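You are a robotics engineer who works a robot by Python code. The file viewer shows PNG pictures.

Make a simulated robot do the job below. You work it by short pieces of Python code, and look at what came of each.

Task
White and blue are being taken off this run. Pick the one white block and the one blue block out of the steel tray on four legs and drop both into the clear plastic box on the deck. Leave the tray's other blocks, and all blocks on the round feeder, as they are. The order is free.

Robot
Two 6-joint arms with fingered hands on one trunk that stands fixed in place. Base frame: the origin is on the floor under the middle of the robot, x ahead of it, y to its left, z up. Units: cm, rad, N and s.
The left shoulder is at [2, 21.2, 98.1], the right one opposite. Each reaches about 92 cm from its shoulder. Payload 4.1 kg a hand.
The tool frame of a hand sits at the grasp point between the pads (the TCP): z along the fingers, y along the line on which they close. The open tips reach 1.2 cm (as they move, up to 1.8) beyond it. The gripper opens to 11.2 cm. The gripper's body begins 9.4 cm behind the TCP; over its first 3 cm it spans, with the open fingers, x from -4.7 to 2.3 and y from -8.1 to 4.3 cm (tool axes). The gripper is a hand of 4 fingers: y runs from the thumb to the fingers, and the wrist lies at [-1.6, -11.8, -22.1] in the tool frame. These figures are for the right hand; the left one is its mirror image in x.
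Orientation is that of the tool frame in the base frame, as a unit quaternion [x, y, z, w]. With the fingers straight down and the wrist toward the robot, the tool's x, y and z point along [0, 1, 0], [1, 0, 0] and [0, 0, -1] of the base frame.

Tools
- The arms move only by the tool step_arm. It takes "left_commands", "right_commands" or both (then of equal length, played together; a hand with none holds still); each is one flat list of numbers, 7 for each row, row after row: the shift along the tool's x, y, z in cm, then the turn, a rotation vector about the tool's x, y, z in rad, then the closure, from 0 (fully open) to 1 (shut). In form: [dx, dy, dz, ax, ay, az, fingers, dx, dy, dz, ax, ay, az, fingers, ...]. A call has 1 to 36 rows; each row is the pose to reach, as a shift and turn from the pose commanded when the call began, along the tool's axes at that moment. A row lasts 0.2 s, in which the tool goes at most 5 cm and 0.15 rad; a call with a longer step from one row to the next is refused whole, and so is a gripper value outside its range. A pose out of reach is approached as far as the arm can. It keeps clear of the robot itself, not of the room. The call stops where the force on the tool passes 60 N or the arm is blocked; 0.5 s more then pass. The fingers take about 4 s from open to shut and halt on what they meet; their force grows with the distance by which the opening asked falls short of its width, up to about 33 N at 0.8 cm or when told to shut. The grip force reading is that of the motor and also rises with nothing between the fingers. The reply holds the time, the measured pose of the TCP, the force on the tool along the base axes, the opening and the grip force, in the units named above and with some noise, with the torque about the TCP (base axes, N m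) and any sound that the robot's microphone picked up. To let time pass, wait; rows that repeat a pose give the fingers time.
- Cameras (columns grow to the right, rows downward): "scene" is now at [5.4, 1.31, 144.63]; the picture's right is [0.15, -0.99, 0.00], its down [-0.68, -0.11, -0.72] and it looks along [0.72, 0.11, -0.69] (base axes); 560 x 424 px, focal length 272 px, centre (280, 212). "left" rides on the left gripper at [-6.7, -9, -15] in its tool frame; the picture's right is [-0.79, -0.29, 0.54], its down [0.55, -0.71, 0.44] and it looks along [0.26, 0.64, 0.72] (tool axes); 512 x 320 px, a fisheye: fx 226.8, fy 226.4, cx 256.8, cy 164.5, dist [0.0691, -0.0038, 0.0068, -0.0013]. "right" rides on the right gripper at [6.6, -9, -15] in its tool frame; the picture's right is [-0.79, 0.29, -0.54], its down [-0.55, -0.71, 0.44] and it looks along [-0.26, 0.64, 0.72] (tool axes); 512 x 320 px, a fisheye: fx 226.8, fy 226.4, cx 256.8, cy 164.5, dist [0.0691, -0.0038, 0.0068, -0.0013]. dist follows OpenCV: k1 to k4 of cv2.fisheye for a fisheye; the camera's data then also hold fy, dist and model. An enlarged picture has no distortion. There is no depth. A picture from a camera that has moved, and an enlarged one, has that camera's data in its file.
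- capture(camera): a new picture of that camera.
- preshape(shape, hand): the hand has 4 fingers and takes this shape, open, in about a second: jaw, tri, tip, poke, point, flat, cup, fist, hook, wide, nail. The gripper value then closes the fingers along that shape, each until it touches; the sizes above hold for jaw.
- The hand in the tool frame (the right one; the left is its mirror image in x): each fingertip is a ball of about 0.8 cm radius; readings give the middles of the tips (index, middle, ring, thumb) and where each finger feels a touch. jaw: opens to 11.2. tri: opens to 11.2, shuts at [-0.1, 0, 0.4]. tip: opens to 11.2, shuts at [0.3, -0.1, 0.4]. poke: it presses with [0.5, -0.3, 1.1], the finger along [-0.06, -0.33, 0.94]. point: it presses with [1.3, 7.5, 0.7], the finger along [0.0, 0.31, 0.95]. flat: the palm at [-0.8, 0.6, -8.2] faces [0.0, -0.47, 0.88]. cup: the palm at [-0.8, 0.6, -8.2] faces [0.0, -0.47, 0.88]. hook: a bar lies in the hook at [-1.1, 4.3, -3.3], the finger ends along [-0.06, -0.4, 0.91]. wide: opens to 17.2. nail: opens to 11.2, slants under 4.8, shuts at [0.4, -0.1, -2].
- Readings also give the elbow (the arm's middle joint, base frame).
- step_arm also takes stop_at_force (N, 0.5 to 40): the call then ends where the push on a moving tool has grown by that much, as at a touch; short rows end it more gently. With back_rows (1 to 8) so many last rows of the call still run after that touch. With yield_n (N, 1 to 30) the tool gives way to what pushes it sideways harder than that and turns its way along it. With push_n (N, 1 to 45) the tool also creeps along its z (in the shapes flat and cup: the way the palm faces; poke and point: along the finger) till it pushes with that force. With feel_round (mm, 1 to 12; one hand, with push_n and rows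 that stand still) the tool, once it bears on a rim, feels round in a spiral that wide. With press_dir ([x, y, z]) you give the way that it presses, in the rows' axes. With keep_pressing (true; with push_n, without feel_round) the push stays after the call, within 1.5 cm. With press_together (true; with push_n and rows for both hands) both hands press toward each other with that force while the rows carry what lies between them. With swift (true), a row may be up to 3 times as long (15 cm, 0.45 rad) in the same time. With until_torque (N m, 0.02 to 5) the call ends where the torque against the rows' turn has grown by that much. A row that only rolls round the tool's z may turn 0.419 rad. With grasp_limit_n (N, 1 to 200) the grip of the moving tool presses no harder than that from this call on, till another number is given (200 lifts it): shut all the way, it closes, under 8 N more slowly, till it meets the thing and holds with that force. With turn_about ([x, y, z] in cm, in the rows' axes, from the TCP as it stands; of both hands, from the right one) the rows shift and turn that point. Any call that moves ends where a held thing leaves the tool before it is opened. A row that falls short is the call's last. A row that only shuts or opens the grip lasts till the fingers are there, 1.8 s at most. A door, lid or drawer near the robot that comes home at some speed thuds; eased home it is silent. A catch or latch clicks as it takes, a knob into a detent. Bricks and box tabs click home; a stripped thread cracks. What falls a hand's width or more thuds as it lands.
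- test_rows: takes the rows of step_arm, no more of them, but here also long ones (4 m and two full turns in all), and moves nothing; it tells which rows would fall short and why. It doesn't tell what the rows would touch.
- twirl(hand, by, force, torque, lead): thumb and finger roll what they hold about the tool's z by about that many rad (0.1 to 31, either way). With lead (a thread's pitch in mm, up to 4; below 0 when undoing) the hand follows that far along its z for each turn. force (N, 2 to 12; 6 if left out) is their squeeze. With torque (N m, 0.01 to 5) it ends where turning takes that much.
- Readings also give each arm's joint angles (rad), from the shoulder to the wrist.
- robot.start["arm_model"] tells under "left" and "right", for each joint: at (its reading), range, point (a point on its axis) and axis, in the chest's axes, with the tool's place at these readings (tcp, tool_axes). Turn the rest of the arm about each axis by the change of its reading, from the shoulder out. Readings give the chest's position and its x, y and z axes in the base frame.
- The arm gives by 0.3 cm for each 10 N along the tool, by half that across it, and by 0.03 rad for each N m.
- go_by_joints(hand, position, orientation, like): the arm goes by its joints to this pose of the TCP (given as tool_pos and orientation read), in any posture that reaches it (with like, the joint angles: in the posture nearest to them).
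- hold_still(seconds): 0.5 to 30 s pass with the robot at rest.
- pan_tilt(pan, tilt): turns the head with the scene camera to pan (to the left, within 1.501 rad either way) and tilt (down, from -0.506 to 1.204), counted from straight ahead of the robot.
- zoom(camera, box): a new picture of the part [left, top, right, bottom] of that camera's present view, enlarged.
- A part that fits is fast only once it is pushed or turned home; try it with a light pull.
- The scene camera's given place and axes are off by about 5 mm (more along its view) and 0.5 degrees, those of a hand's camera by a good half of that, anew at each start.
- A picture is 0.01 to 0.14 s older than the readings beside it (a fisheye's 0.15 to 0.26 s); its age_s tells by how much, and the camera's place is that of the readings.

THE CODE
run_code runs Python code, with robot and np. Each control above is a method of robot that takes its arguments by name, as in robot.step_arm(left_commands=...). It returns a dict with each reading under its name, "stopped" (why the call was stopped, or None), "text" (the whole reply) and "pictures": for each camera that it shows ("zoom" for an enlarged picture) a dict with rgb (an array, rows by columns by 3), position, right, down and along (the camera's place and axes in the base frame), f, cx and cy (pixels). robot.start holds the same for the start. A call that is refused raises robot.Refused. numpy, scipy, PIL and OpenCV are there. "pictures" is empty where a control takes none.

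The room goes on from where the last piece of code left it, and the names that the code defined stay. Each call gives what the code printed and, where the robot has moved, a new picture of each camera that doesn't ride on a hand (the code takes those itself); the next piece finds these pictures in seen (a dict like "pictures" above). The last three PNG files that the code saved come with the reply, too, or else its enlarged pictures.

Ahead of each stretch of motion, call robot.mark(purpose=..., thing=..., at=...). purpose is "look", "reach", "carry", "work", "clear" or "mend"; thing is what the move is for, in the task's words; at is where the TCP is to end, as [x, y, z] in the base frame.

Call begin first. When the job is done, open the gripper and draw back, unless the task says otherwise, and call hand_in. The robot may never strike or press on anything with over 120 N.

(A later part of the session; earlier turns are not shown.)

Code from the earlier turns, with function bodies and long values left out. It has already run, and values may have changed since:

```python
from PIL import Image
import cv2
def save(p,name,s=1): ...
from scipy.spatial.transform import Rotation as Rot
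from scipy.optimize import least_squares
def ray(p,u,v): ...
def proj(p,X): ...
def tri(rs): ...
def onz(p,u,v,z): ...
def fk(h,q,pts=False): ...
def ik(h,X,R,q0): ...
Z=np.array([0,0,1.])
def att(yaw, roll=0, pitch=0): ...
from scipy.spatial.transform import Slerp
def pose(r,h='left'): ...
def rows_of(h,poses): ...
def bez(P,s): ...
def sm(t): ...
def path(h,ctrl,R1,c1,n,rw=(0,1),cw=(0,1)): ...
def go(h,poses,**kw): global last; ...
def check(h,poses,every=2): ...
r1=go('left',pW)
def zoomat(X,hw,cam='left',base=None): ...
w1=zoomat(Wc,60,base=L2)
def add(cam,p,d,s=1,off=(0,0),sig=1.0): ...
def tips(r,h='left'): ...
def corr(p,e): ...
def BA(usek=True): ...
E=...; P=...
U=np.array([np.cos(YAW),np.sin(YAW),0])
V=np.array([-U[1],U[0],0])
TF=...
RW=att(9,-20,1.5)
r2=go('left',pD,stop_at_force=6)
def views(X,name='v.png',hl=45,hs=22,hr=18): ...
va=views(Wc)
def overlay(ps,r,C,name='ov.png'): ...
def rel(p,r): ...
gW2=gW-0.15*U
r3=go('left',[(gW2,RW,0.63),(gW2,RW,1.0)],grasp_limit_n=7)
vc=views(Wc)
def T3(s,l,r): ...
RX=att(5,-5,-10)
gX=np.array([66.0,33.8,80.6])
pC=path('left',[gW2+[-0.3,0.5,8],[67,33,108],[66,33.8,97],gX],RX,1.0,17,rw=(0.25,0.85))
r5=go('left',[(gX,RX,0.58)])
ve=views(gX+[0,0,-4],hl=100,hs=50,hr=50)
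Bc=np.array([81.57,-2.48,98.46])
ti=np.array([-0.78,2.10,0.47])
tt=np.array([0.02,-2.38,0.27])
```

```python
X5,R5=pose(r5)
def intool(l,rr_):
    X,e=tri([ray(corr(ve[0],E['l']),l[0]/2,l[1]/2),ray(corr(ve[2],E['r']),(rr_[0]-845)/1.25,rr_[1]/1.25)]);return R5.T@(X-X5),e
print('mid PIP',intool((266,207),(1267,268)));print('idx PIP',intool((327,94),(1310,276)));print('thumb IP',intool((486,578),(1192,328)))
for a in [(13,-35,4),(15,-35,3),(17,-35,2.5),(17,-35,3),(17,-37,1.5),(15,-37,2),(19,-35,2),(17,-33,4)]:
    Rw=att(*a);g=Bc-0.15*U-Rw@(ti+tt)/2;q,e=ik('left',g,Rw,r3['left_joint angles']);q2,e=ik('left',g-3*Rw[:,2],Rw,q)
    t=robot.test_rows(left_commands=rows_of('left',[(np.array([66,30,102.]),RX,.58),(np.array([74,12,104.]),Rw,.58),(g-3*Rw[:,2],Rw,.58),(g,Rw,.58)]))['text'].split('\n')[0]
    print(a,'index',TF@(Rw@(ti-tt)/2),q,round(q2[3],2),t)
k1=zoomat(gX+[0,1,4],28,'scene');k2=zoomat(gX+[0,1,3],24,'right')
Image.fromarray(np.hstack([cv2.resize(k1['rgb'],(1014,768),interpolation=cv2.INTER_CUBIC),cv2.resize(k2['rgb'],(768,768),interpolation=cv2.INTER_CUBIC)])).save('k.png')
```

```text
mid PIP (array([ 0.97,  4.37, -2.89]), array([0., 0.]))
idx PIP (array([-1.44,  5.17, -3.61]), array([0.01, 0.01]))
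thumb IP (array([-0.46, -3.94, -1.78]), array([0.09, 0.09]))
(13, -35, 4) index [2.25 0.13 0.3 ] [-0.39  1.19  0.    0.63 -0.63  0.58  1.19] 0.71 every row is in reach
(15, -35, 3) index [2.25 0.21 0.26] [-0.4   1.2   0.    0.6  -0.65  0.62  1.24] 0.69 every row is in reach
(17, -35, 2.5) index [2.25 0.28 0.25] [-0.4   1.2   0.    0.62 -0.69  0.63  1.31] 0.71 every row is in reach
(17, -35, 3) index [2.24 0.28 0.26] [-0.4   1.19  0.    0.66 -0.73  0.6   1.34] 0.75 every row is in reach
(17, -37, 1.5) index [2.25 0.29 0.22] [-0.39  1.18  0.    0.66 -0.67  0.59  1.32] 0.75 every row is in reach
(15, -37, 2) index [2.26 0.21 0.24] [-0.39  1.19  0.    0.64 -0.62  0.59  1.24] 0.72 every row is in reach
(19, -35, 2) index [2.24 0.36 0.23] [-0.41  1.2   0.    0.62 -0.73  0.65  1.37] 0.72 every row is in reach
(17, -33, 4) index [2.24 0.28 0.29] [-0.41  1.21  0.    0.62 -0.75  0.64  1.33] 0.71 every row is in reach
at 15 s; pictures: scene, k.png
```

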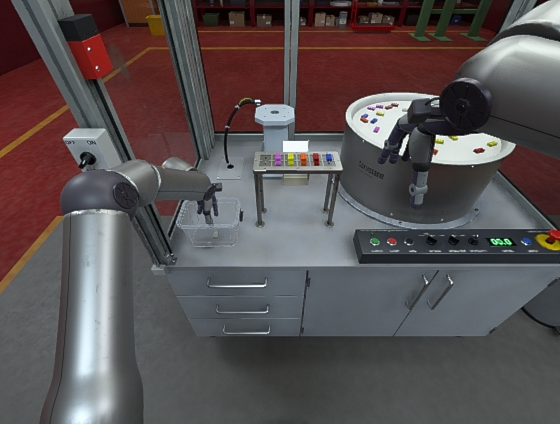

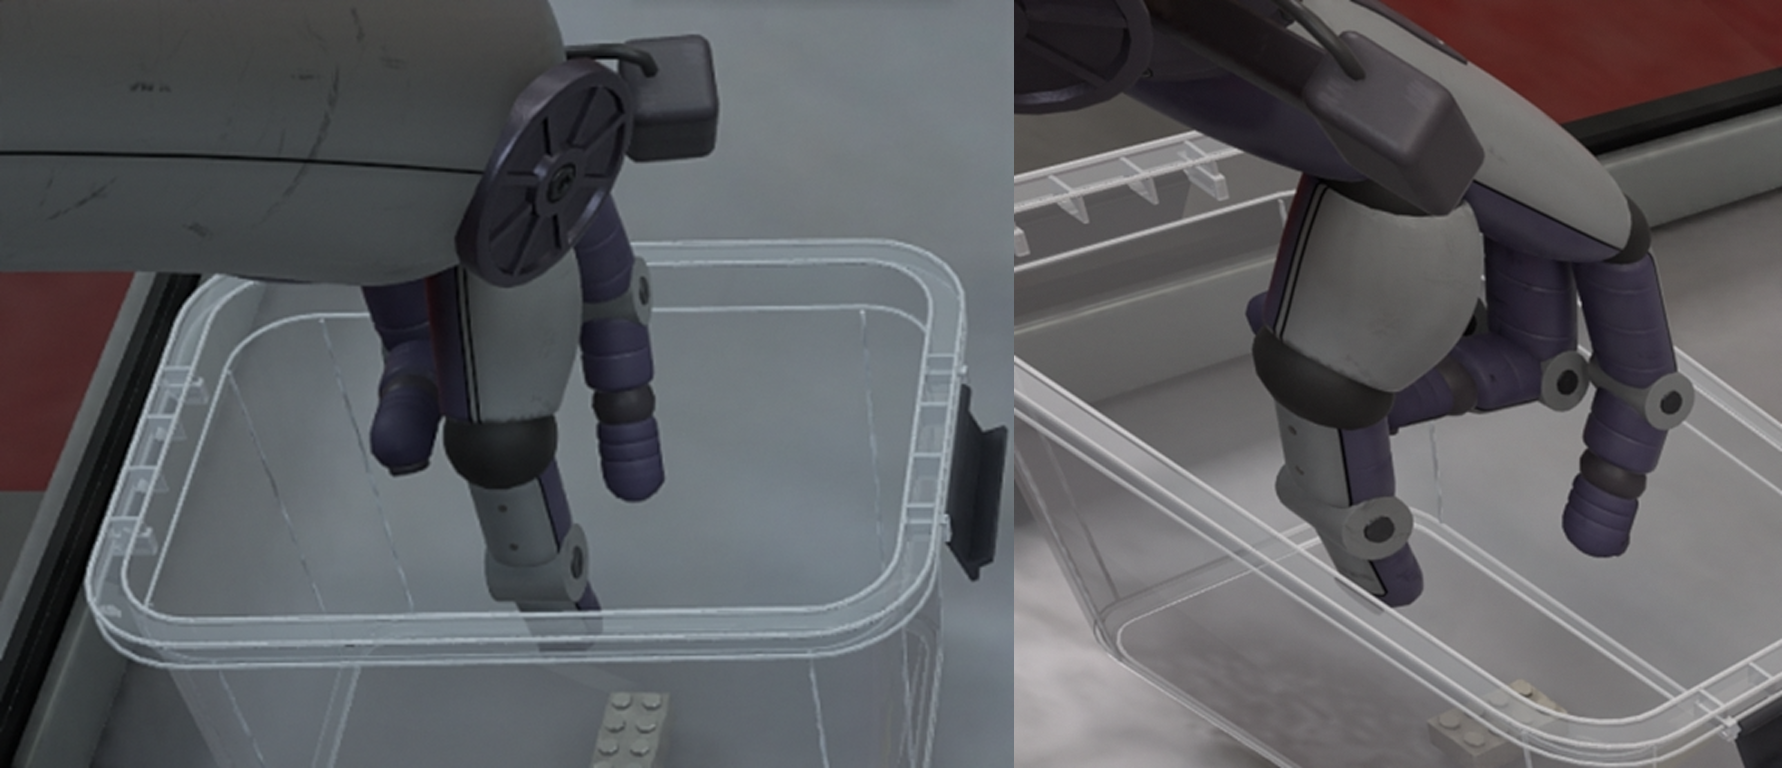

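```python
RB=att(15,-35,3);Bg=np.array([81.57,-2.48,98.44])-0.15*U
gB=Bg-RB@(ti+tt)/2
preB=gB+np.array([-0.15,0.9,2.6])
pB=path('left',[[66,33.8,104],[66,33,113],[78,9,106],preB],RB,0.62,22,rw=(0.25,0.92),cw=(0.3,0.8))
print(gB,preB);check('left',pB,1)
```

```text
[81.34 -1.97 98.53] [ 81.19  -1.07 101.13]
every row is in reach
left fingertips at the last pose, as now bent (base frame): [[84.4, -0.8, 101.4], [78.5, 0.9, 103.3], [77.2, 2.5, 103.3], [78.4, -2.5, 100.7]]
0 [66.   33.8  80.96] 0.58 [ 0.11  0.82  0.    1.44 -0.73  0.45  0.68] 0.0 wrist [ 57.54  35.42 104.59]
1 [66.   33.8  81.98] 0.58 [ 0.1   0.81  0.    1.43 -0.7   0.47  0.65] 0.0 wrist [ 57.54  35.42 105.61]
2 [66.   33.79 83.6 ] 0.58 [ 0.09  0.79  0.    1.4  -0.66  0.51  0.61] 0.0 wrist [ 57.54  35.41 107.23]
3 [66.01 33.77 85.75] 0.58 [ 0.08  0.76  0.    1.37 -0.61  0.56  0.56] 0.0 wrist [ 57.55  35.38 109.38]
4 [66.03 33.7  88.37] 0.58 [ 0.06  0.74  0.    1.32 -0.57  0.63  0.52] 0.0 wrist [ 57.57  35.32 112.  ]
5 [66.1  33.53 91.38] 0.58 [ 0.03  0.72  0.    1.26 -0.52  0.71  0.48] 0.0 wrist [ 57.64  35.15 115.01]
6 [66.25 33.17 94.71] 0.58 [ 0.    0.71  0.    1.17 -0.49  0.82  0.44] 0.0 wrist [ 57.79  34.79 118.34]
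7 [66.58 32.44 98.23] 0.59 [-0.02  0.69  0.    1.1  -0.44  0.88  0.43] 0.0 wrist [ 57.41  34.67 121.55]
8 [ 67.23  31.   101.69] 0.59 [-0.05  0.68  0.    1.01 -0.4   0.94  0.44] 0.0 wrist [ 57.17  34.   124.55]
9 [ 68.36  28.54 104.54] 0.59 [-0.1   0.7   0.    0.92 -0.38  0.98  0.48] 0.0 wrist [ 57.38  32.29 126.85]
10 [ 69.89  25.25 106.2 ] 0.6 [-0.15  0.73  0.    0.86 -0.38  0.99  0.55] 0.0 wrist [ 57.99  29.71 127.9 ]
11 [ 71.56  21.65 106.8 ] 0.6 [-0.19  0.76  0.    0.82 -0.39  0.96  0.63] 0.0 wrist [ 58.73  26.78 127.81]
12 [ 73.2   18.06 106.73] 0.6 [-0.23  0.8   0.    0.82 -0.41  0.9   0.72] 0.0 wrist [ 59.49  23.8  127.01]
13 [ 74.76  14.61 106.26] 0.61 [-0.27  0.84  0.    0.82 -0.44  0.83  0.81] 0.0 wrist [ 60.21  20.9  125.78]
14 [ 76.21  11.37 105.56] 0.61 [-0.29  0.88  0.    0.82 -0.47  0.76  0.91] 0.0 wrist [ 60.87  18.12 124.31]
15 [ 77.5    8.39 104.74] 0.61 [-0.32  0.92  0.    0.82 -0.52  0.7   1.  ] 0.0 wrist [ 61.45  15.54 122.74]
16 [ 78.62   5.72 103.88] 0.62 [-0.34  0.97  0.    0.82 -0.57  0.64  1.1 ] 0.0 wrist [ 61.95  13.19 121.17]
17 [ 79.55   3.42 103.05] 0.62 [-0.36  1.01  0.    0.82 -0.62  0.59  1.19] 0.0 wrist [ 62.36  11.14 119.7 ]
18 [ 80.28   1.54 102.3 ] 0.62 [-0.37  1.07  0.    0.72 -0.62  0.62  1.2 ] 0.0 wrist [ 63.     9.3  118.85]
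19 [ 80.79   0.13 101.69] 0.62 [-0.39  1.14  0.    0.6  -0.59  0.67  1.17] 0.0 wrist [ 63.51   7.88 118.24]
20 [ 81.09  -0.76 101.28] 0.62 [-0.4   1.2   0.    0.48 -0.56  0.72  1.13] 0.0 wrist [ 63.81   7.   117.83]
21 [ 81.19  -1.07 101.13] 0.62 [-0.4   1.24  0.    0.4  -0.54  0.76  1.1 ] 0.0 wrist [ 63.91   6.69 117.68]
at 15 s; pictures: scene
```

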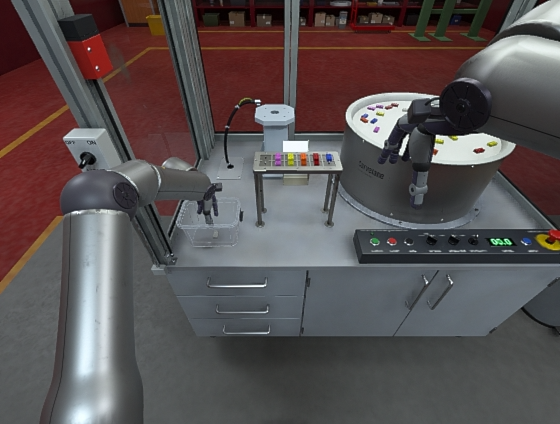

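```python
RBp=att(15,-35,6);preB=gB+np.array([-0.15,1.0,2.7])
pB=path('left',[[66,33.8,104],[66,33,113],[78,9,106],preB],RBp,0.62,22,rw=(0.25,0.97),cw=(0.3,0.8))
t=robot.test_rows(left_commands=rows_of('left',pB))['text'];print(t)
assert t.startswith('every row')
robot.mark(purpose='reach',thing='blue block',at=[float(x) for x in gB])
r6=go('left',pB)
print([TF@(t-Bg) for t in tips(r6)])
vf=views(Bg+[0,1.5,1],hl=60,hs=26,hr=28)
overlay(vf,r6,np.array([81.57,-2.48,98.45]),'ov3.png')
```

```text
every row is in reach
left fingertips at the last pose, as now bent (base frame): [[84.4, -0.7, 101.7], [78.4, 1.0, 103.3], [77.1, 2.5, 103.2], [78.4, -2.4, 100.7]]
time_s: 19.3
left_tool_pos: [81.19, -0.92, 101.37]
left_orientation: [0.532, 0.79, -0.121, 0.279]
left_force: [0.4, -0.3, 0.0]
left_ft_torque: [0.05, -0.03, -0.05]
left_grip_width: 4.24
left_finger_force: 0.1
left_shape: tip
left_fingertips: [[-0.85, 2.9, 0.46], [1.05, -1.65, -3.38], [2.7, -2.22, -4.48], [0.04, -2.94, 0.39]]
left_joint angles: [-0.393, 1.121, 0.0, 0.728, -0.757, 0.557, 1.318]
left_elbow: [34.46, 13.32, 114.77]
left joints allow a turn about the tool's z of: [0.349, 0.0]
stopped None cmd [ 81.19  -0.97 101.23]
[array([3.03, 1.43, 3.35]), array([-2.53,  3.8 ,  4.91]), array([-3.6 ,  5.57,  4.81]), array([-2.72,  0.65,  2.28])]
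at 19 s; pictures: scene, vl.png, v.png
```

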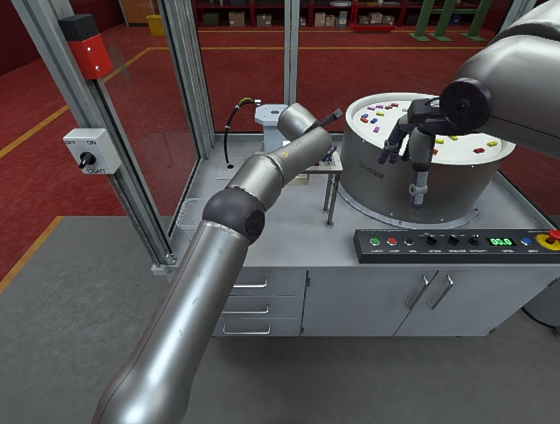

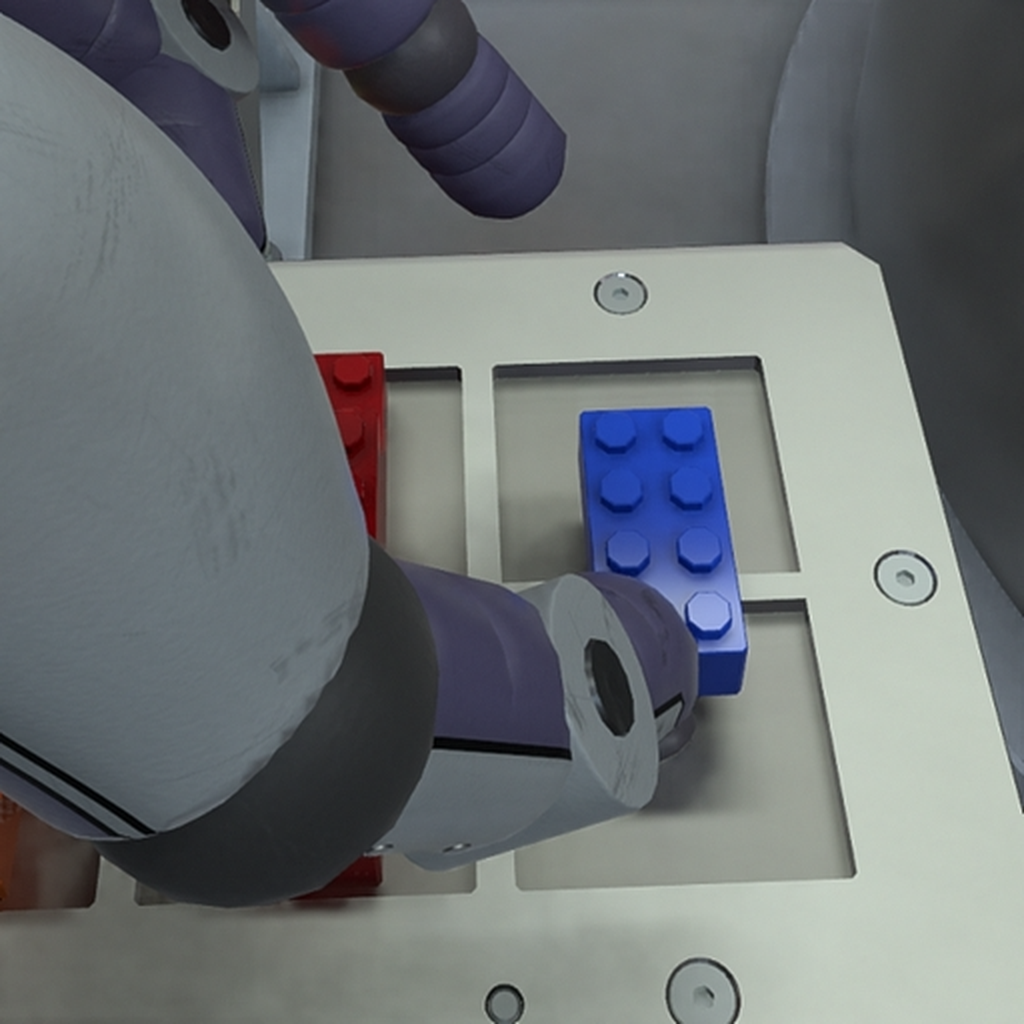

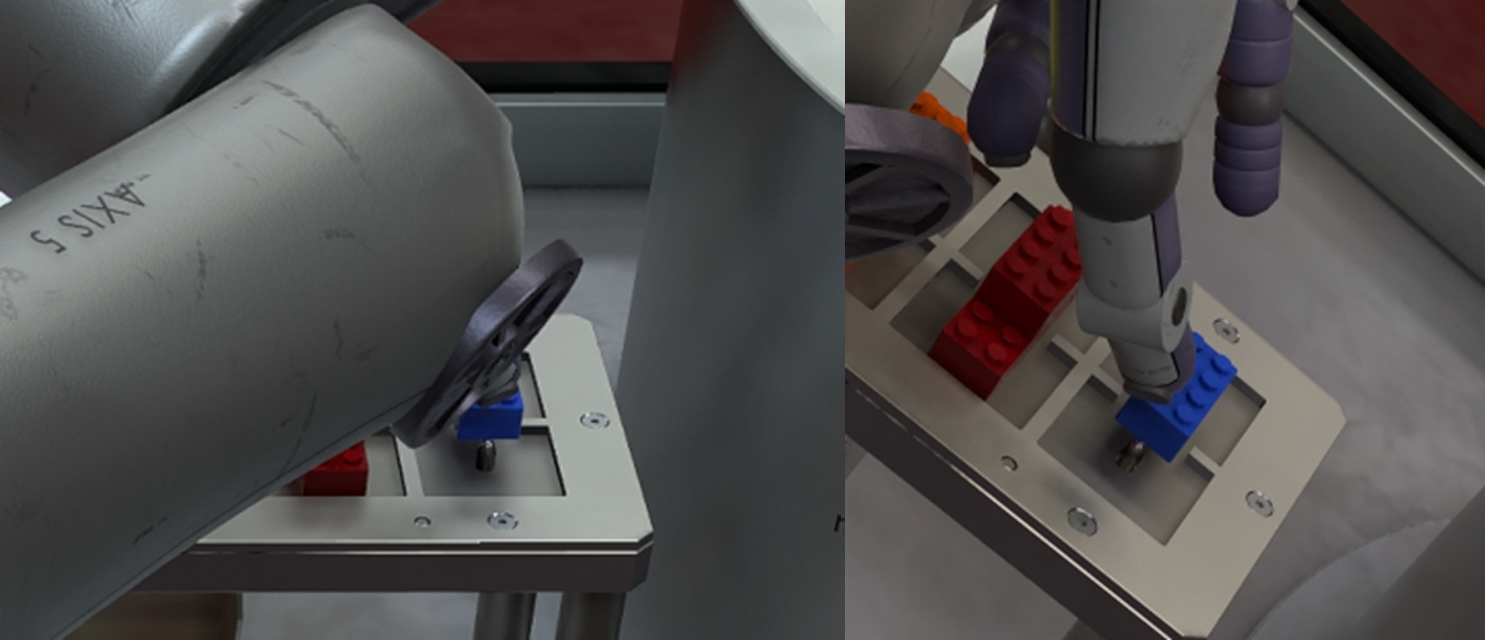

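```python
def pnp(p,pts,wr=.006):
    def f(e):
        q=corr(p,e);return np.r_[np.ravel([proj(q,X)-np.array(uv)/2 for X,uv in pts]),(e[3:]-E['l'][3:])/wr*1.0]
    s=least_squares(f,E['l']);print('  rms',round(np.sqrt(np.mean(s.fun**2)),2),s.x[:3],np.degrees(s.x[3:]));return corr(p,s.x)
def stud(C,i,j): return C+U*i+V*j
Ws=np.array([78.48,17.39,98.93]);Bs=np.array([81.57,-2.48,98.91])
cf=pnp(vf[0],[(P['fr'],(621,293)),(P['er'],(905,577)),(P['nr'],(703,995))],.002)
bs=[onz(cf,u/2,v/2,98.93) for u,v in [(615,430),(682,427),(621,488),(690,485),(628,551),(699,548),(708,613)]]
Bs2=np.mean([b-U*i-V*j for b,(i,j) in zip(bs,[(1.2,.4),(1.2,-.4),(.4,.4),(.4,-.4),(-.4,.4),(-.4,-.4),(-1.2,-.4)])],0);print('blue studs',Bs2,np.linalg.norm(bs[1]-bs[6]))
pk=[np.array(x) for x in ([81.62,19.66,97.35],[82.14,16.09,97.35],[75.42,15.11,97.35])]
ca=pnp(va[0],[(stud(Ws,1.2,.4),(434,361)),(stud(Ws,1.2,-.4),(533,336)),(stud(Ws,-1.2,.4),(482,648)),(stud(Ws,-1.2,-.4),(591,620)),(pk[0],(287,283)),(pk[1],(679,181)),(pk[2],(885,958)),(P['p1'],(938,220))],.002)
cc=pnp(vc[0],[(pk[0],(297,292)),(pk[1],(690,190)),(pk[2],(897,964)),(P['p1'],(949,226))],.002)
for c,r_ in ((ca,r2),(cc,r3),(cf,r6),(corr(w1,E['l']),r1)):
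    X,R=pose(r_);print('cam in tool',R.T@(c['position']-X))
hs=[onz(cc,u/2,v/2,98.93) for u,v in [(438,375),(538,351),(477,665),(586,642)]];held=np.mean(hs,0);print('held white studs',held,TF@(held-Ws))
def A(c): return np.array([c['right'],c['down'],c['along']])
pin_cam=A(cc)@(np.r_[held[:2],98.40]-cc['position'])
pin_now=cf['position']+A(cf).T@pin_cam
X6,R6=pose(r6)
print('pinch now (vision)',pin_now,' by readings',X6+R6@(ti+tt)/2,' by command',preB+RBp@(ti+tt)/2,' white by command',gW2+RW@(ti+tt)/2)
```

```text
rms 0.18 [-0.21 -0.05 -0.06] [0.28 0.19 0.17]
blue studs [81.56 -2.51 98.93] 2.4310173917661015
  rms 0.92 [-0.14 -0.06  0.05] [0.38 0.24 0.13]
  rms 0.68 [-0.21 -0.03  0.38] [0.32 0.22 0.21]
cam in tool [ -6.55  -8.86 -15.09]
cam in tool [ -6.48  -8.77 -14.96]
cam in tool [ -6.42  -8.94 -15.13]
cam in tool [ -6.45  -8.97 -15.13]
held white studs [78.42 17.45 98.93] [-0.05  0.07  0.  ]
pinch now (vision) [ 81.31  -1.26 101.38]  by readings [ 81.28  -1.45 101.27]  by command [ 81.28  -1.5  101.13]  white by command [78.25 17.37 98.43]
at 19 s; pictures: none, as the robot has not moved
```

View /workdir/runs/start0/ov3.png

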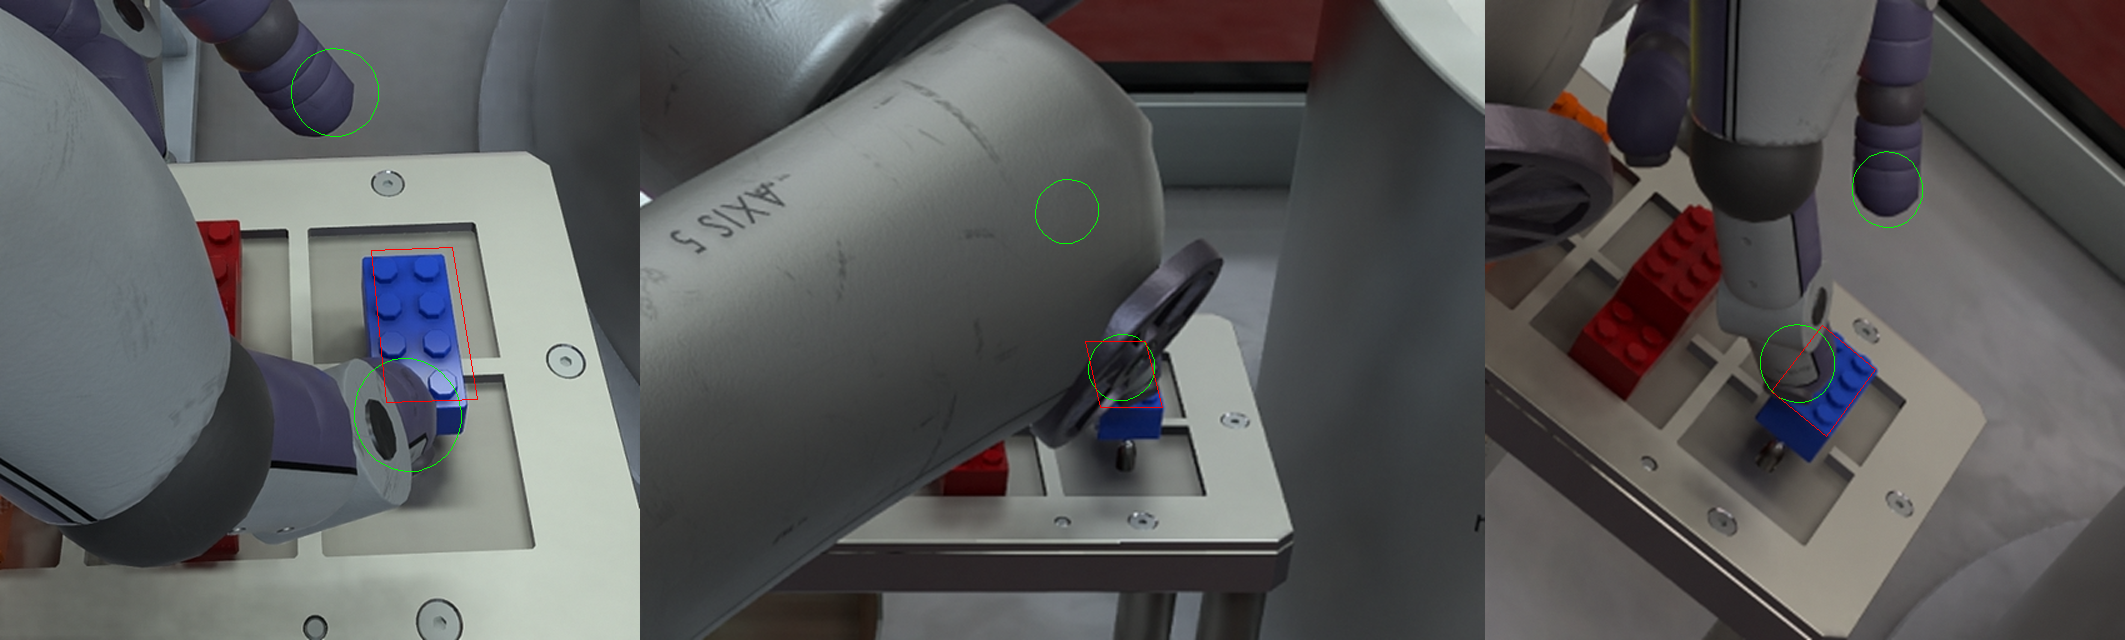

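```python
Bt=np.array([81.56,-2.51,98.42])
gB=np.array([81.45,-2.63,98.35])-RB@(ti+tt)/2
pE=path('left',[gB+[0,0.3,1.5],gB],RB,0.62,6,rw=(0,1))
t=robot.test_rows(left_commands=rows_of('left',pE))['text'];print(t)
assert t.startswith('every row')
robot.mark(purpose='reach',thing='blue block',at=[float(x) for x in gB])
r7=go('left',pE,stop_at_force=4)
print([TF@(t-Bt) for t in tips(r7)])
vg=views(Bt+[0,0.5,0],hl=58,hs=26,hr=28)
```

```text
every row is in reach
left fingertips at the last pose, as now bent (base frame): [[84.5, -1.9, 98.7], [78.7, -0.1, 100.6], [77.4, 1.4, 100.5], [78.8, -3.5, 98.0]]
time_s: 21.1
left_tool_pos: [81.43, -2.06, 98.52]
left_orientation: [0.526, 0.794, -0.145, 0.266]
left_force: [0.5, 0.0, 1.7]
left_ft_torque: [-0.04, 0.04, -0.01]
left_grip_width: 4.24
left_finger_force: 0.1
left_shape: tip
left_fingertips: [[-0.85, 2.9, 0.46], [1.05, -1.65, -3.38], [2.7, -2.22, -4.48], [-0.04, -2.98, 0.24]]
left_touch: [-, -, -, [0.61, -3.2, 1.28]]
left_joint angles: [-0.396, 1.237, 0.0, 0.52, -0.606, 0.66, 1.19]
left_elbow: [35.64, 10.95, 111.06]
left joints allow a turn about the tool's z of: [0.349, 0.0]
stopped None cmd [81.36 -2.1  98.44]
[array([2.98, 0.29, 0.36]), array([-2.49,  2.71,  2.17]), array([-3.55,  4.48,  2.09]), array([-2.88, -0.48, -0.22])]
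at 21 s; pictures: scene, vl.png, v.png
```

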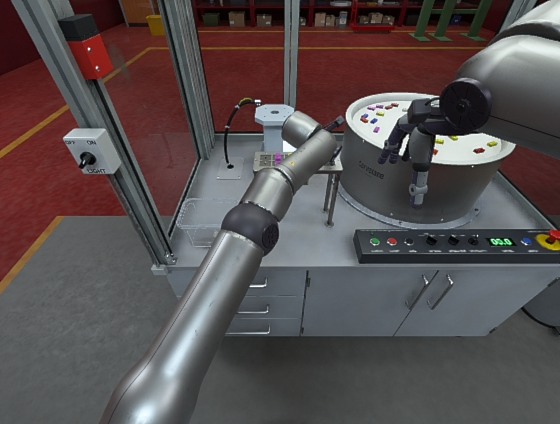

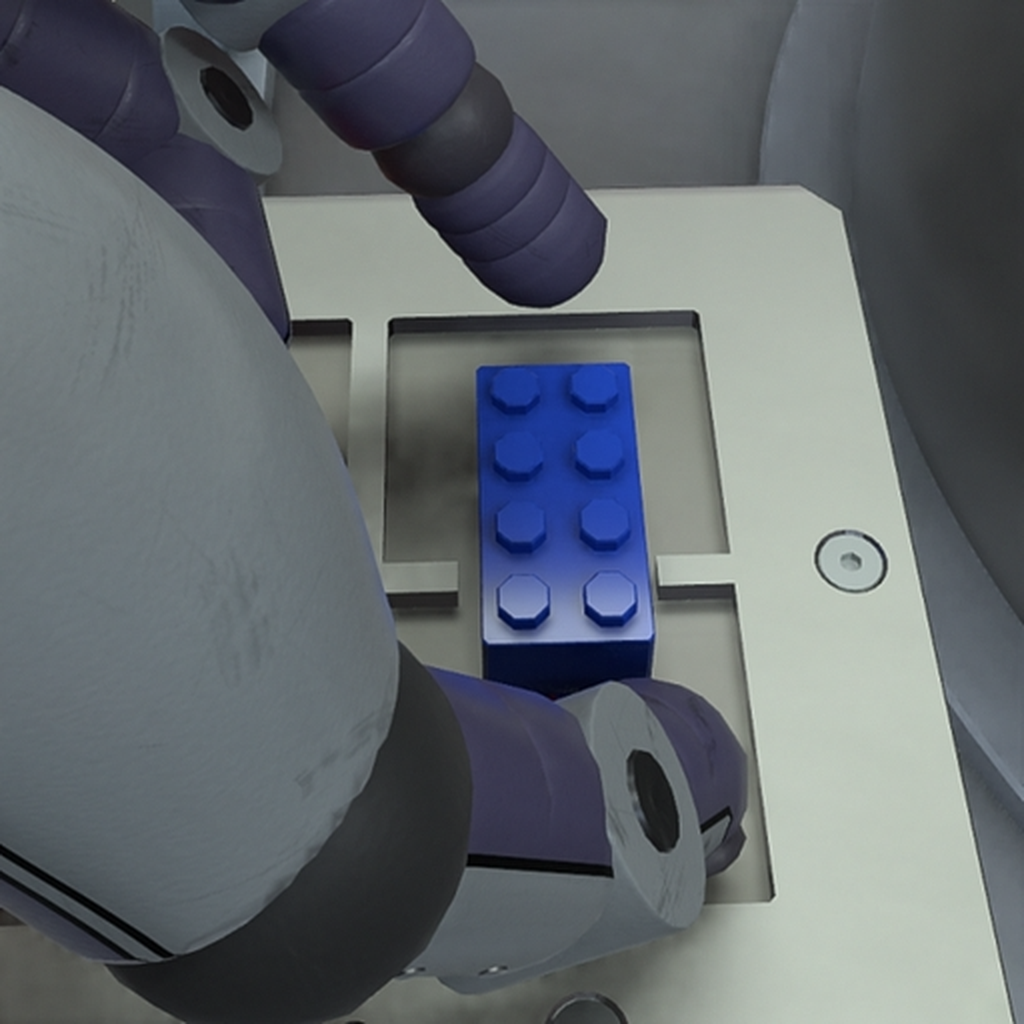

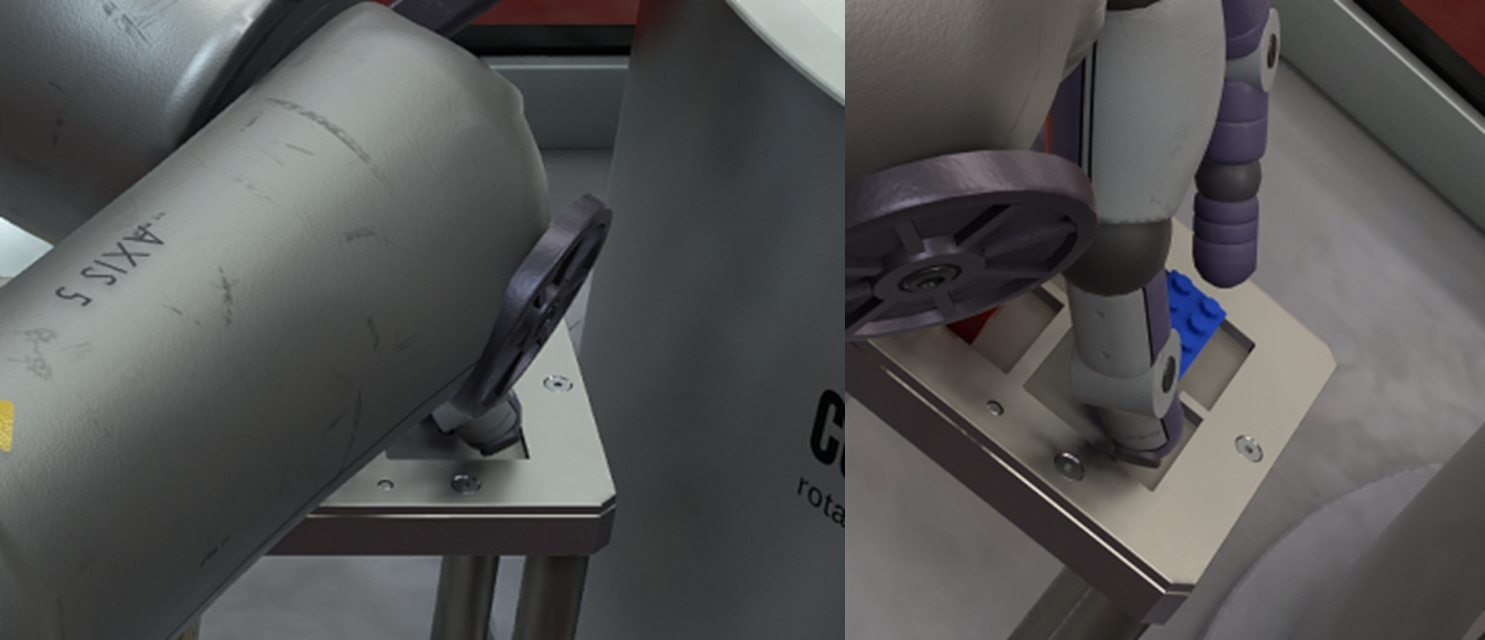

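```python
pkb=[onz(cf,u/2,v/2,97.35) for u,v in [(491,364),(761,355),(857,878)]]
cg=pnp(vg[0],[(P['er'],(851,561)),(bs[0],(515,386)),(bs[1],(594,384)),(bs[6],(610,596)),(bs[4],(520,524)),(pkb[0],(387,318)),(pkb[1],(699,310)),(pkb[2],(776,901))],.002)
pin_now=cg['position']+A(cg).T@pin_cam
print(pin_now,TF@(pin_now-Bt))
X7,R7=pose(r7);print('touch',X7+R7@[0.61,-3.2,1.28])
cr=corr(vg[2],E['r'])
for l,rr_ in (((543,240),(1225,256)),((660,770),(1148,428))):
    X,e=tri([ray(cg,l[0]/2,l[1]/2),ray(cr,(rr_[0]-845)/1.25,rr_[1]/1.25)]);print(TF@(X-Bt),e)
print(TF@(onz(cg,543/2,240/2,98.8)-Bt),TF@(onz(cg,660/2,770/2,98.25)-Bt))
```

```text
rms 0.45 [ 0.05 -0.06  0.11] [0.35 0.16 0.16]
[81.71 -2.8  98.65] [ 0.11 -0.3   0.23]
touch [78.67 -3.54 96.97]
[3.32 0.02 0.37] [0. 0.]
[-2.4  -0.86 -0.52] [0.05 0.05]
[3.31 0.03 0.38] [-2.58 -0.78 -0.17]
at 21 s; pictures: none, as the robot has not moved
```

```python
RB2=att(14.5,-35,2.4)
gB2=gB-0.2*U+0.33*V+0.06*Z
pF=[(gB2,RB2,0.62),(gB2,RB2,1.0)]
t=robot.test_rows(left_commands=rows_of('left',pF))['text'];print(t)
assert t.startswith('every row')
robot.mark(purpose='reach',thing='blue block',at=[float(x) for x in gB2])
r8=go('left',pF,grasp_limit_n=7)
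print([TF@(t-Bt) for t in tips(r8)])
vh=views(Bt+[0,0.5,0],hl=50,hs=26,hr=28)
```

```text
every row is in reach
left fingertips at the last pose, as now bent (base frame): [[84.2, -1.6, 98.8], [78.5, 0.2, 100.7], [77.2, 1.7, 100.6], [78.5, -3.1, 98.2]]
time_s: 22.8
left_tool_pos: [81.16, -1.83, 98.53]
left_orientation: [0.529, 0.793, -0.15, 0.262]
left_force: [-0.9, -0.8, 1.2]
left_ft_torque: [-0.03, 0.01, -0.01]
left_grip_width: 2.95
left_finger_force: 3.5
left_shape: tip
left_fingertips: [[-0.8, 2.17, 0.34], [1.11, -2.0, -4.33], [2.67, -2.45, -5.4], [0.02, -2.41, 0.27]]
left_touch: [[-0.67, 1.4, 0.31], -, -, [-0.2, -1.76, 0.44]]
left_joint angles: [-0.391, 1.211, 0.0, 0.565, -0.597, 0.644, 1.183]
left_elbow: [35.52, 11.77, 111.98]
left joints allow a turn about the tool's z of: [0.349, 0.0]
stopped None cmd [81.12 -1.8  98.5 ]
[array([2.01, 0.45, 0.38]), array([-3.19,  3.49,  2.93]), array([-4.1,  5.2,  2.9]), array([-2.58, -0.01, -0.22])]
at 23 s; pictures: scene, vl.png, v.png
```

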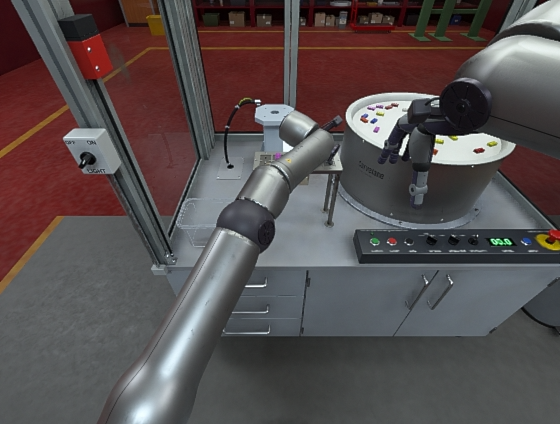

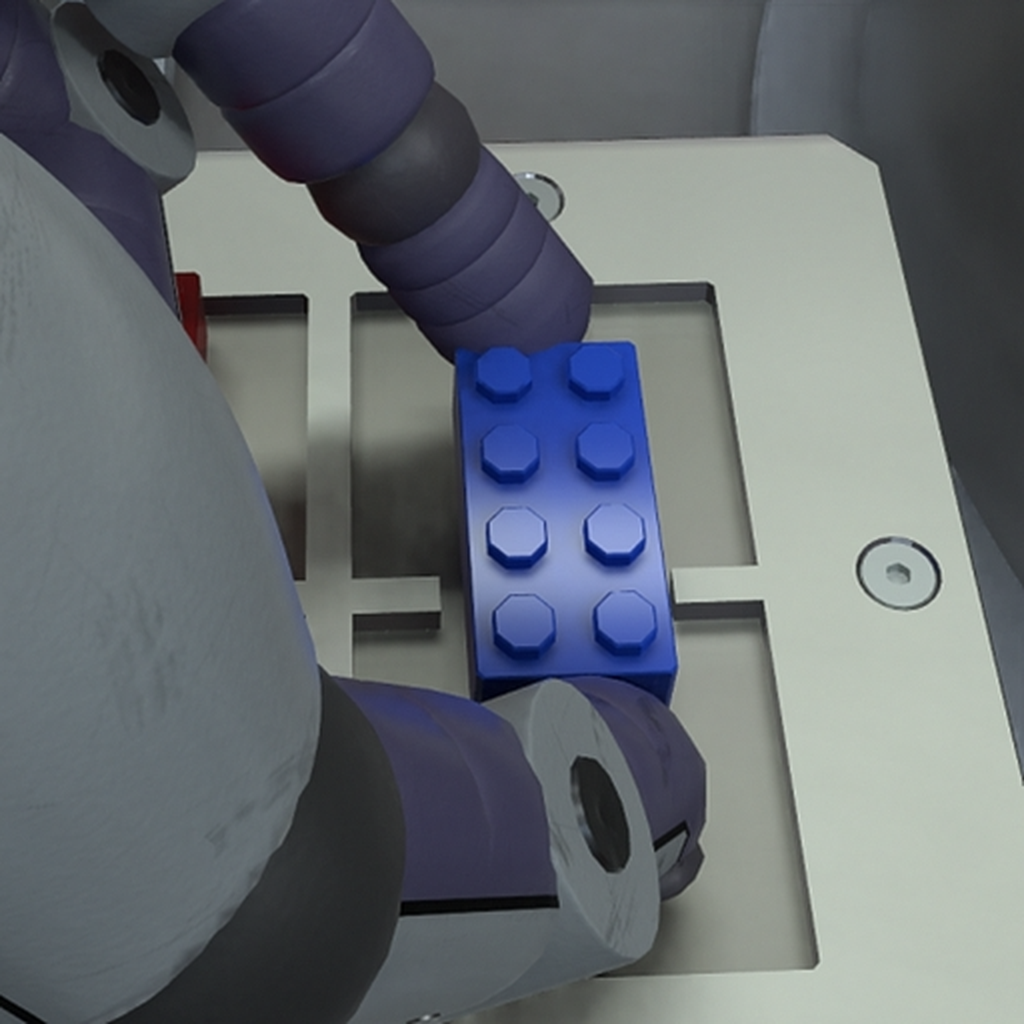

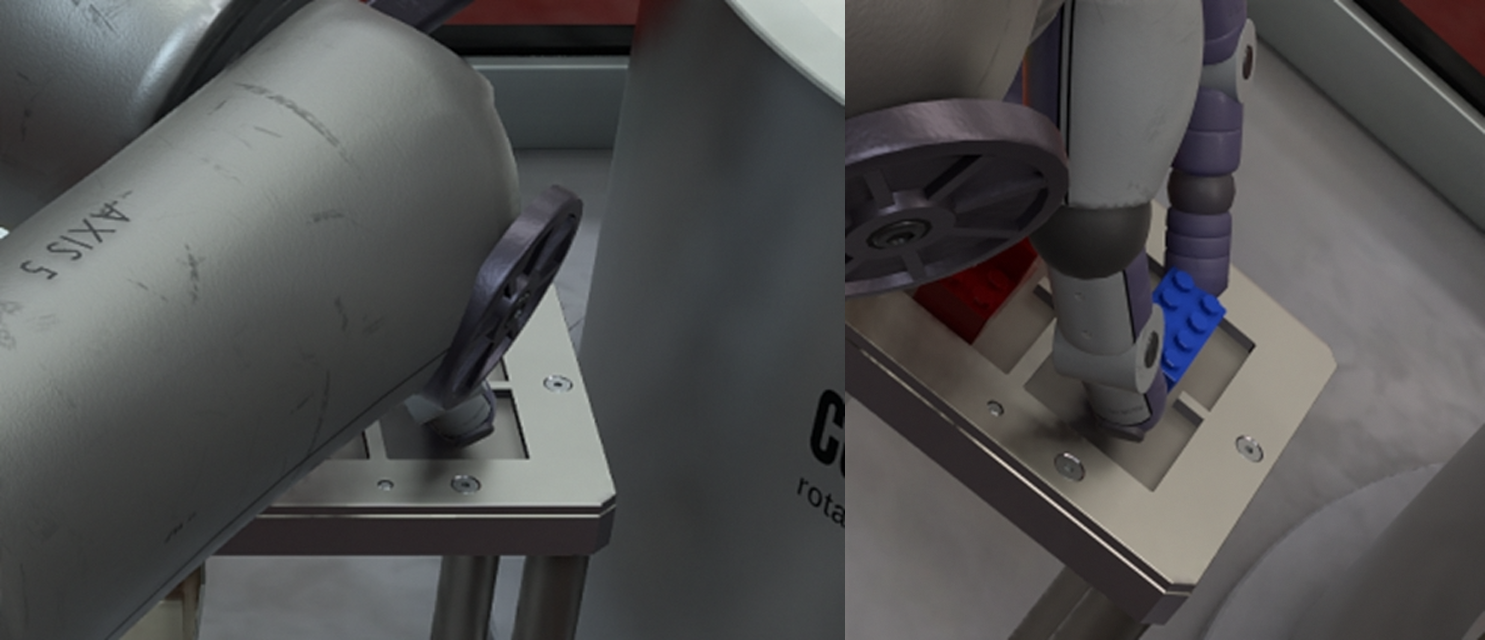

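```python
gX2=np.array([66.3,31.4,80.6]);n=24
pG=path('left',[gB2+[-0.8,1.0,6],[77,2,107],[66,31,112],[66.3,31.4,104],gX2],RX,1.0,n)
sl=Slerp([0,0.08,0.78,1],Rot.from_matrix([RB2,att(14.5,-34,6),RX,RX]))
pG=[(X,sl(sm((i+1)/n)).as_matrix(),c) for i,(X,R,c) in enumerate(pG)]
check('left',pG,1)
```

```text
every row is in reach
left fingertips at the last pose, as now bent (base frame): [[68.5, 31.1, 79.9], [64.9, 32.6, 85.2], [64.1, 34.1, 86.1], [64.0, 30.8, 80.8]]
0 [81.07 -1.75 98.79] 1.0 [-0.39  1.19  0.    0.62 -0.63  0.62  1.21] 0.0 wrist [ 63.97   6.18 115.44]
1 [80.92 -1.57 99.62] 1.0 [-0.4   1.16  0.    0.65 -0.65  0.61  1.23] 0.0 wrist [ 63.66   6.24 116.16]
2 [ 80.56  -1.1  100.85] 1.0 [-0.4   1.12  0.    0.73 -0.7   0.58  1.28] 0.0 wrist [ 63.05   6.5  117.23]
3 [ 79.9   -0.13 102.24] 1.0 [-0.39  1.04  0.    0.86 -0.8   0.53  1.36] 0.0 wrist [ 62.07   7.21 118.39]
4 [ 78.98   1.45 103.53] 1.0 [-0.39  0.99  0.    0.88 -0.76  0.56  1.29] 0.0 wrist [ 61.46   8.59 120.1 ]
5 [ 77.88   3.54 104.6 ] 1.0 [-0.38  0.95  0.    0.9  -0.69  0.61  1.2 ] 0.0 wrist [ 60.88  10.44 121.81]
6 [ 76.65   6.02 105.47] 1.0 [-0.36  0.9   0.    0.92 -0.64  0.66  1.11] 0.0 wrist [ 60.27  12.65 123.36]
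7 [ 75.35   8.81 106.12] 1.0 [-0.34  0.85  0.    0.94 -0.59  0.7   1.02] 0.0 wrist [ 59.64  15.11 124.72]
8 [ 73.99  11.86 106.53] 1.0 [-0.31  0.8   0.    0.95 -0.54  0.75  0.92] 0.0 wrist [ 59.02  17.77 125.85]
9 [ 72.6   15.08 106.64] 1.0 [-0.28  0.76  0.    0.97 -0.5   0.8   0.83] 0.0 wrist [ 58.42  20.55 126.68]
10 [ 71.21  18.41 106.38] 1.0 [-0.24  0.72  0.    0.99 -0.47  0.84  0.75] 0.0 wrist [ 57.87  23.38 127.11]
11 [ 69.87  21.73 105.6 ] 1.0 [-0.2   0.69  0.    1.01 -0.45  0.87  0.67] 0.0 wrist [ 57.39  26.17 126.98]
12 [ 68.65  24.84 104.13] 1.0 [-0.15  0.67  0.    1.05 -0.44  0.88  0.6 ] 0.0 wrist [ 57.05  28.71 126.1 ]
13 [ 67.66  27.44 101.84] 1.0 [-0.11  0.66  0.    1.1  -0.45  0.86  0.55] 0.0 wrist [ 56.94  30.72 124.35]
14 [67.   29.26 98.92] 1.0 [-0.07  0.67  0.    1.16 -0.47  0.83  0.52] 0.0 wrist [ 57.14  31.92 121.9 ]
15 [66.62 30.34 95.76] 1.0 [-0.04  0.69  0.    1.2  -0.5   0.79  0.52] 0.0 wrist [ 57.59  32.39 119.15]
16 [66.43 30.91 92.67] 1.0 [-0.02  0.72  0.    1.25 -0.54  0.74  0.53] 0.0 wrist [ 57.97  32.53 116.3 ]
17 [66.35 31.2  89.78] 1.0 [ 0.01  0.74  0.    1.32 -0.59  0.66  0.57] 0.0 wrist [ 57.89  32.81 113.41]
18 [66.31 31.33 87.19] 1.0 [ 0.03  0.76  0.    1.37 -0.63  0.59  0.62] 0.0 wrist [ 57.85  32.94 110.82]
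19 [66.3  31.38 84.96] 1.0 [ 0.04  0.78  0.    1.41 -0.68  0.54  0.67] 0.0 wrist [ 57.84  32.99 108.59]
20 [66.3  31.4  83.13] 1.0 [ 0.06  0.8   0.    1.44 -0.73  0.49  0.71] 0.0 wrist [ 57.84  33.01 106.76]
21 [66.3  31.4  81.76] 1.0 [ 0.07  0.82  0.    1.46 -0.77  0.46  0.75] 0.0 wrist [ 57.84  33.02 105.39]
22 [66.3 31.4 80.9] 1.0 [ 0.08  0.83  0.    1.47 -0.8   0.44  0.78] 0.0 wrist [ 57.84  33.02 104.53]
23 [66.3 31.4 80.6] 1.0 [ 0.08  0.83  0.    1.47 -0.81  0.43  0.79] 0.0 wrist [ 57.84  33.02 104.23]
at 23 s; pictures: scene
```

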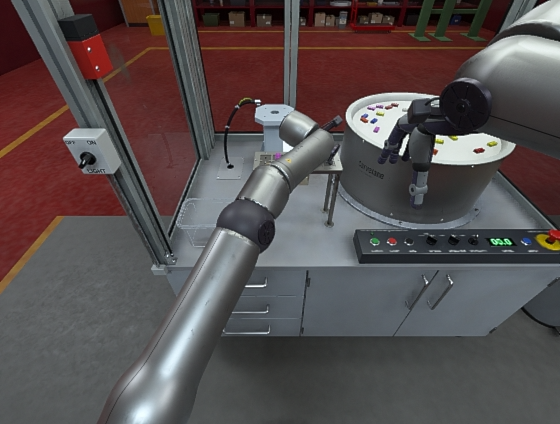

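```python
robot.mark(purpose='carry',thing='blue block',at=[float(x) for x in gX2])
r9=go('left',pG)
vi=views(gX2+[0,0,-2],hl=100,hs=50,hr=50)
```

```text
time_s: 27.9
left_tool_pos: [66.43, 31.44, 80.61]
left_orientation: [0.611, 0.786, -0.095, -0.02]
left_force: [0.3, 0.1, 0.5]
left_ft_torque: [0.0, 0.0, 0.03]
left_grip_width: 2.92
left_finger_force: 2.7
left_shape: tip
left_fingertips: [[-0.8, 2.17, 0.34], [1.11, -1.88, -4.5], [2.76, -2.32, -5.5], [0.08, -2.24, 0.29]]
left_touch: [[-0.65, 1.51, 0.42], -, -, [-0.12, -1.63, 0.3]]
left_joint angles: [0.084, 0.833, 0.0, 1.461, -0.801, 0.436, 0.775]
left_elbow: [32.02, 31.29, 118.12]
left joints allow a turn about the tool's z of: [0.0, -1.222]
stopped None cmd [66.3 31.4 80.6]
at 28 s; pictures: scene, vl.png, v.png
```

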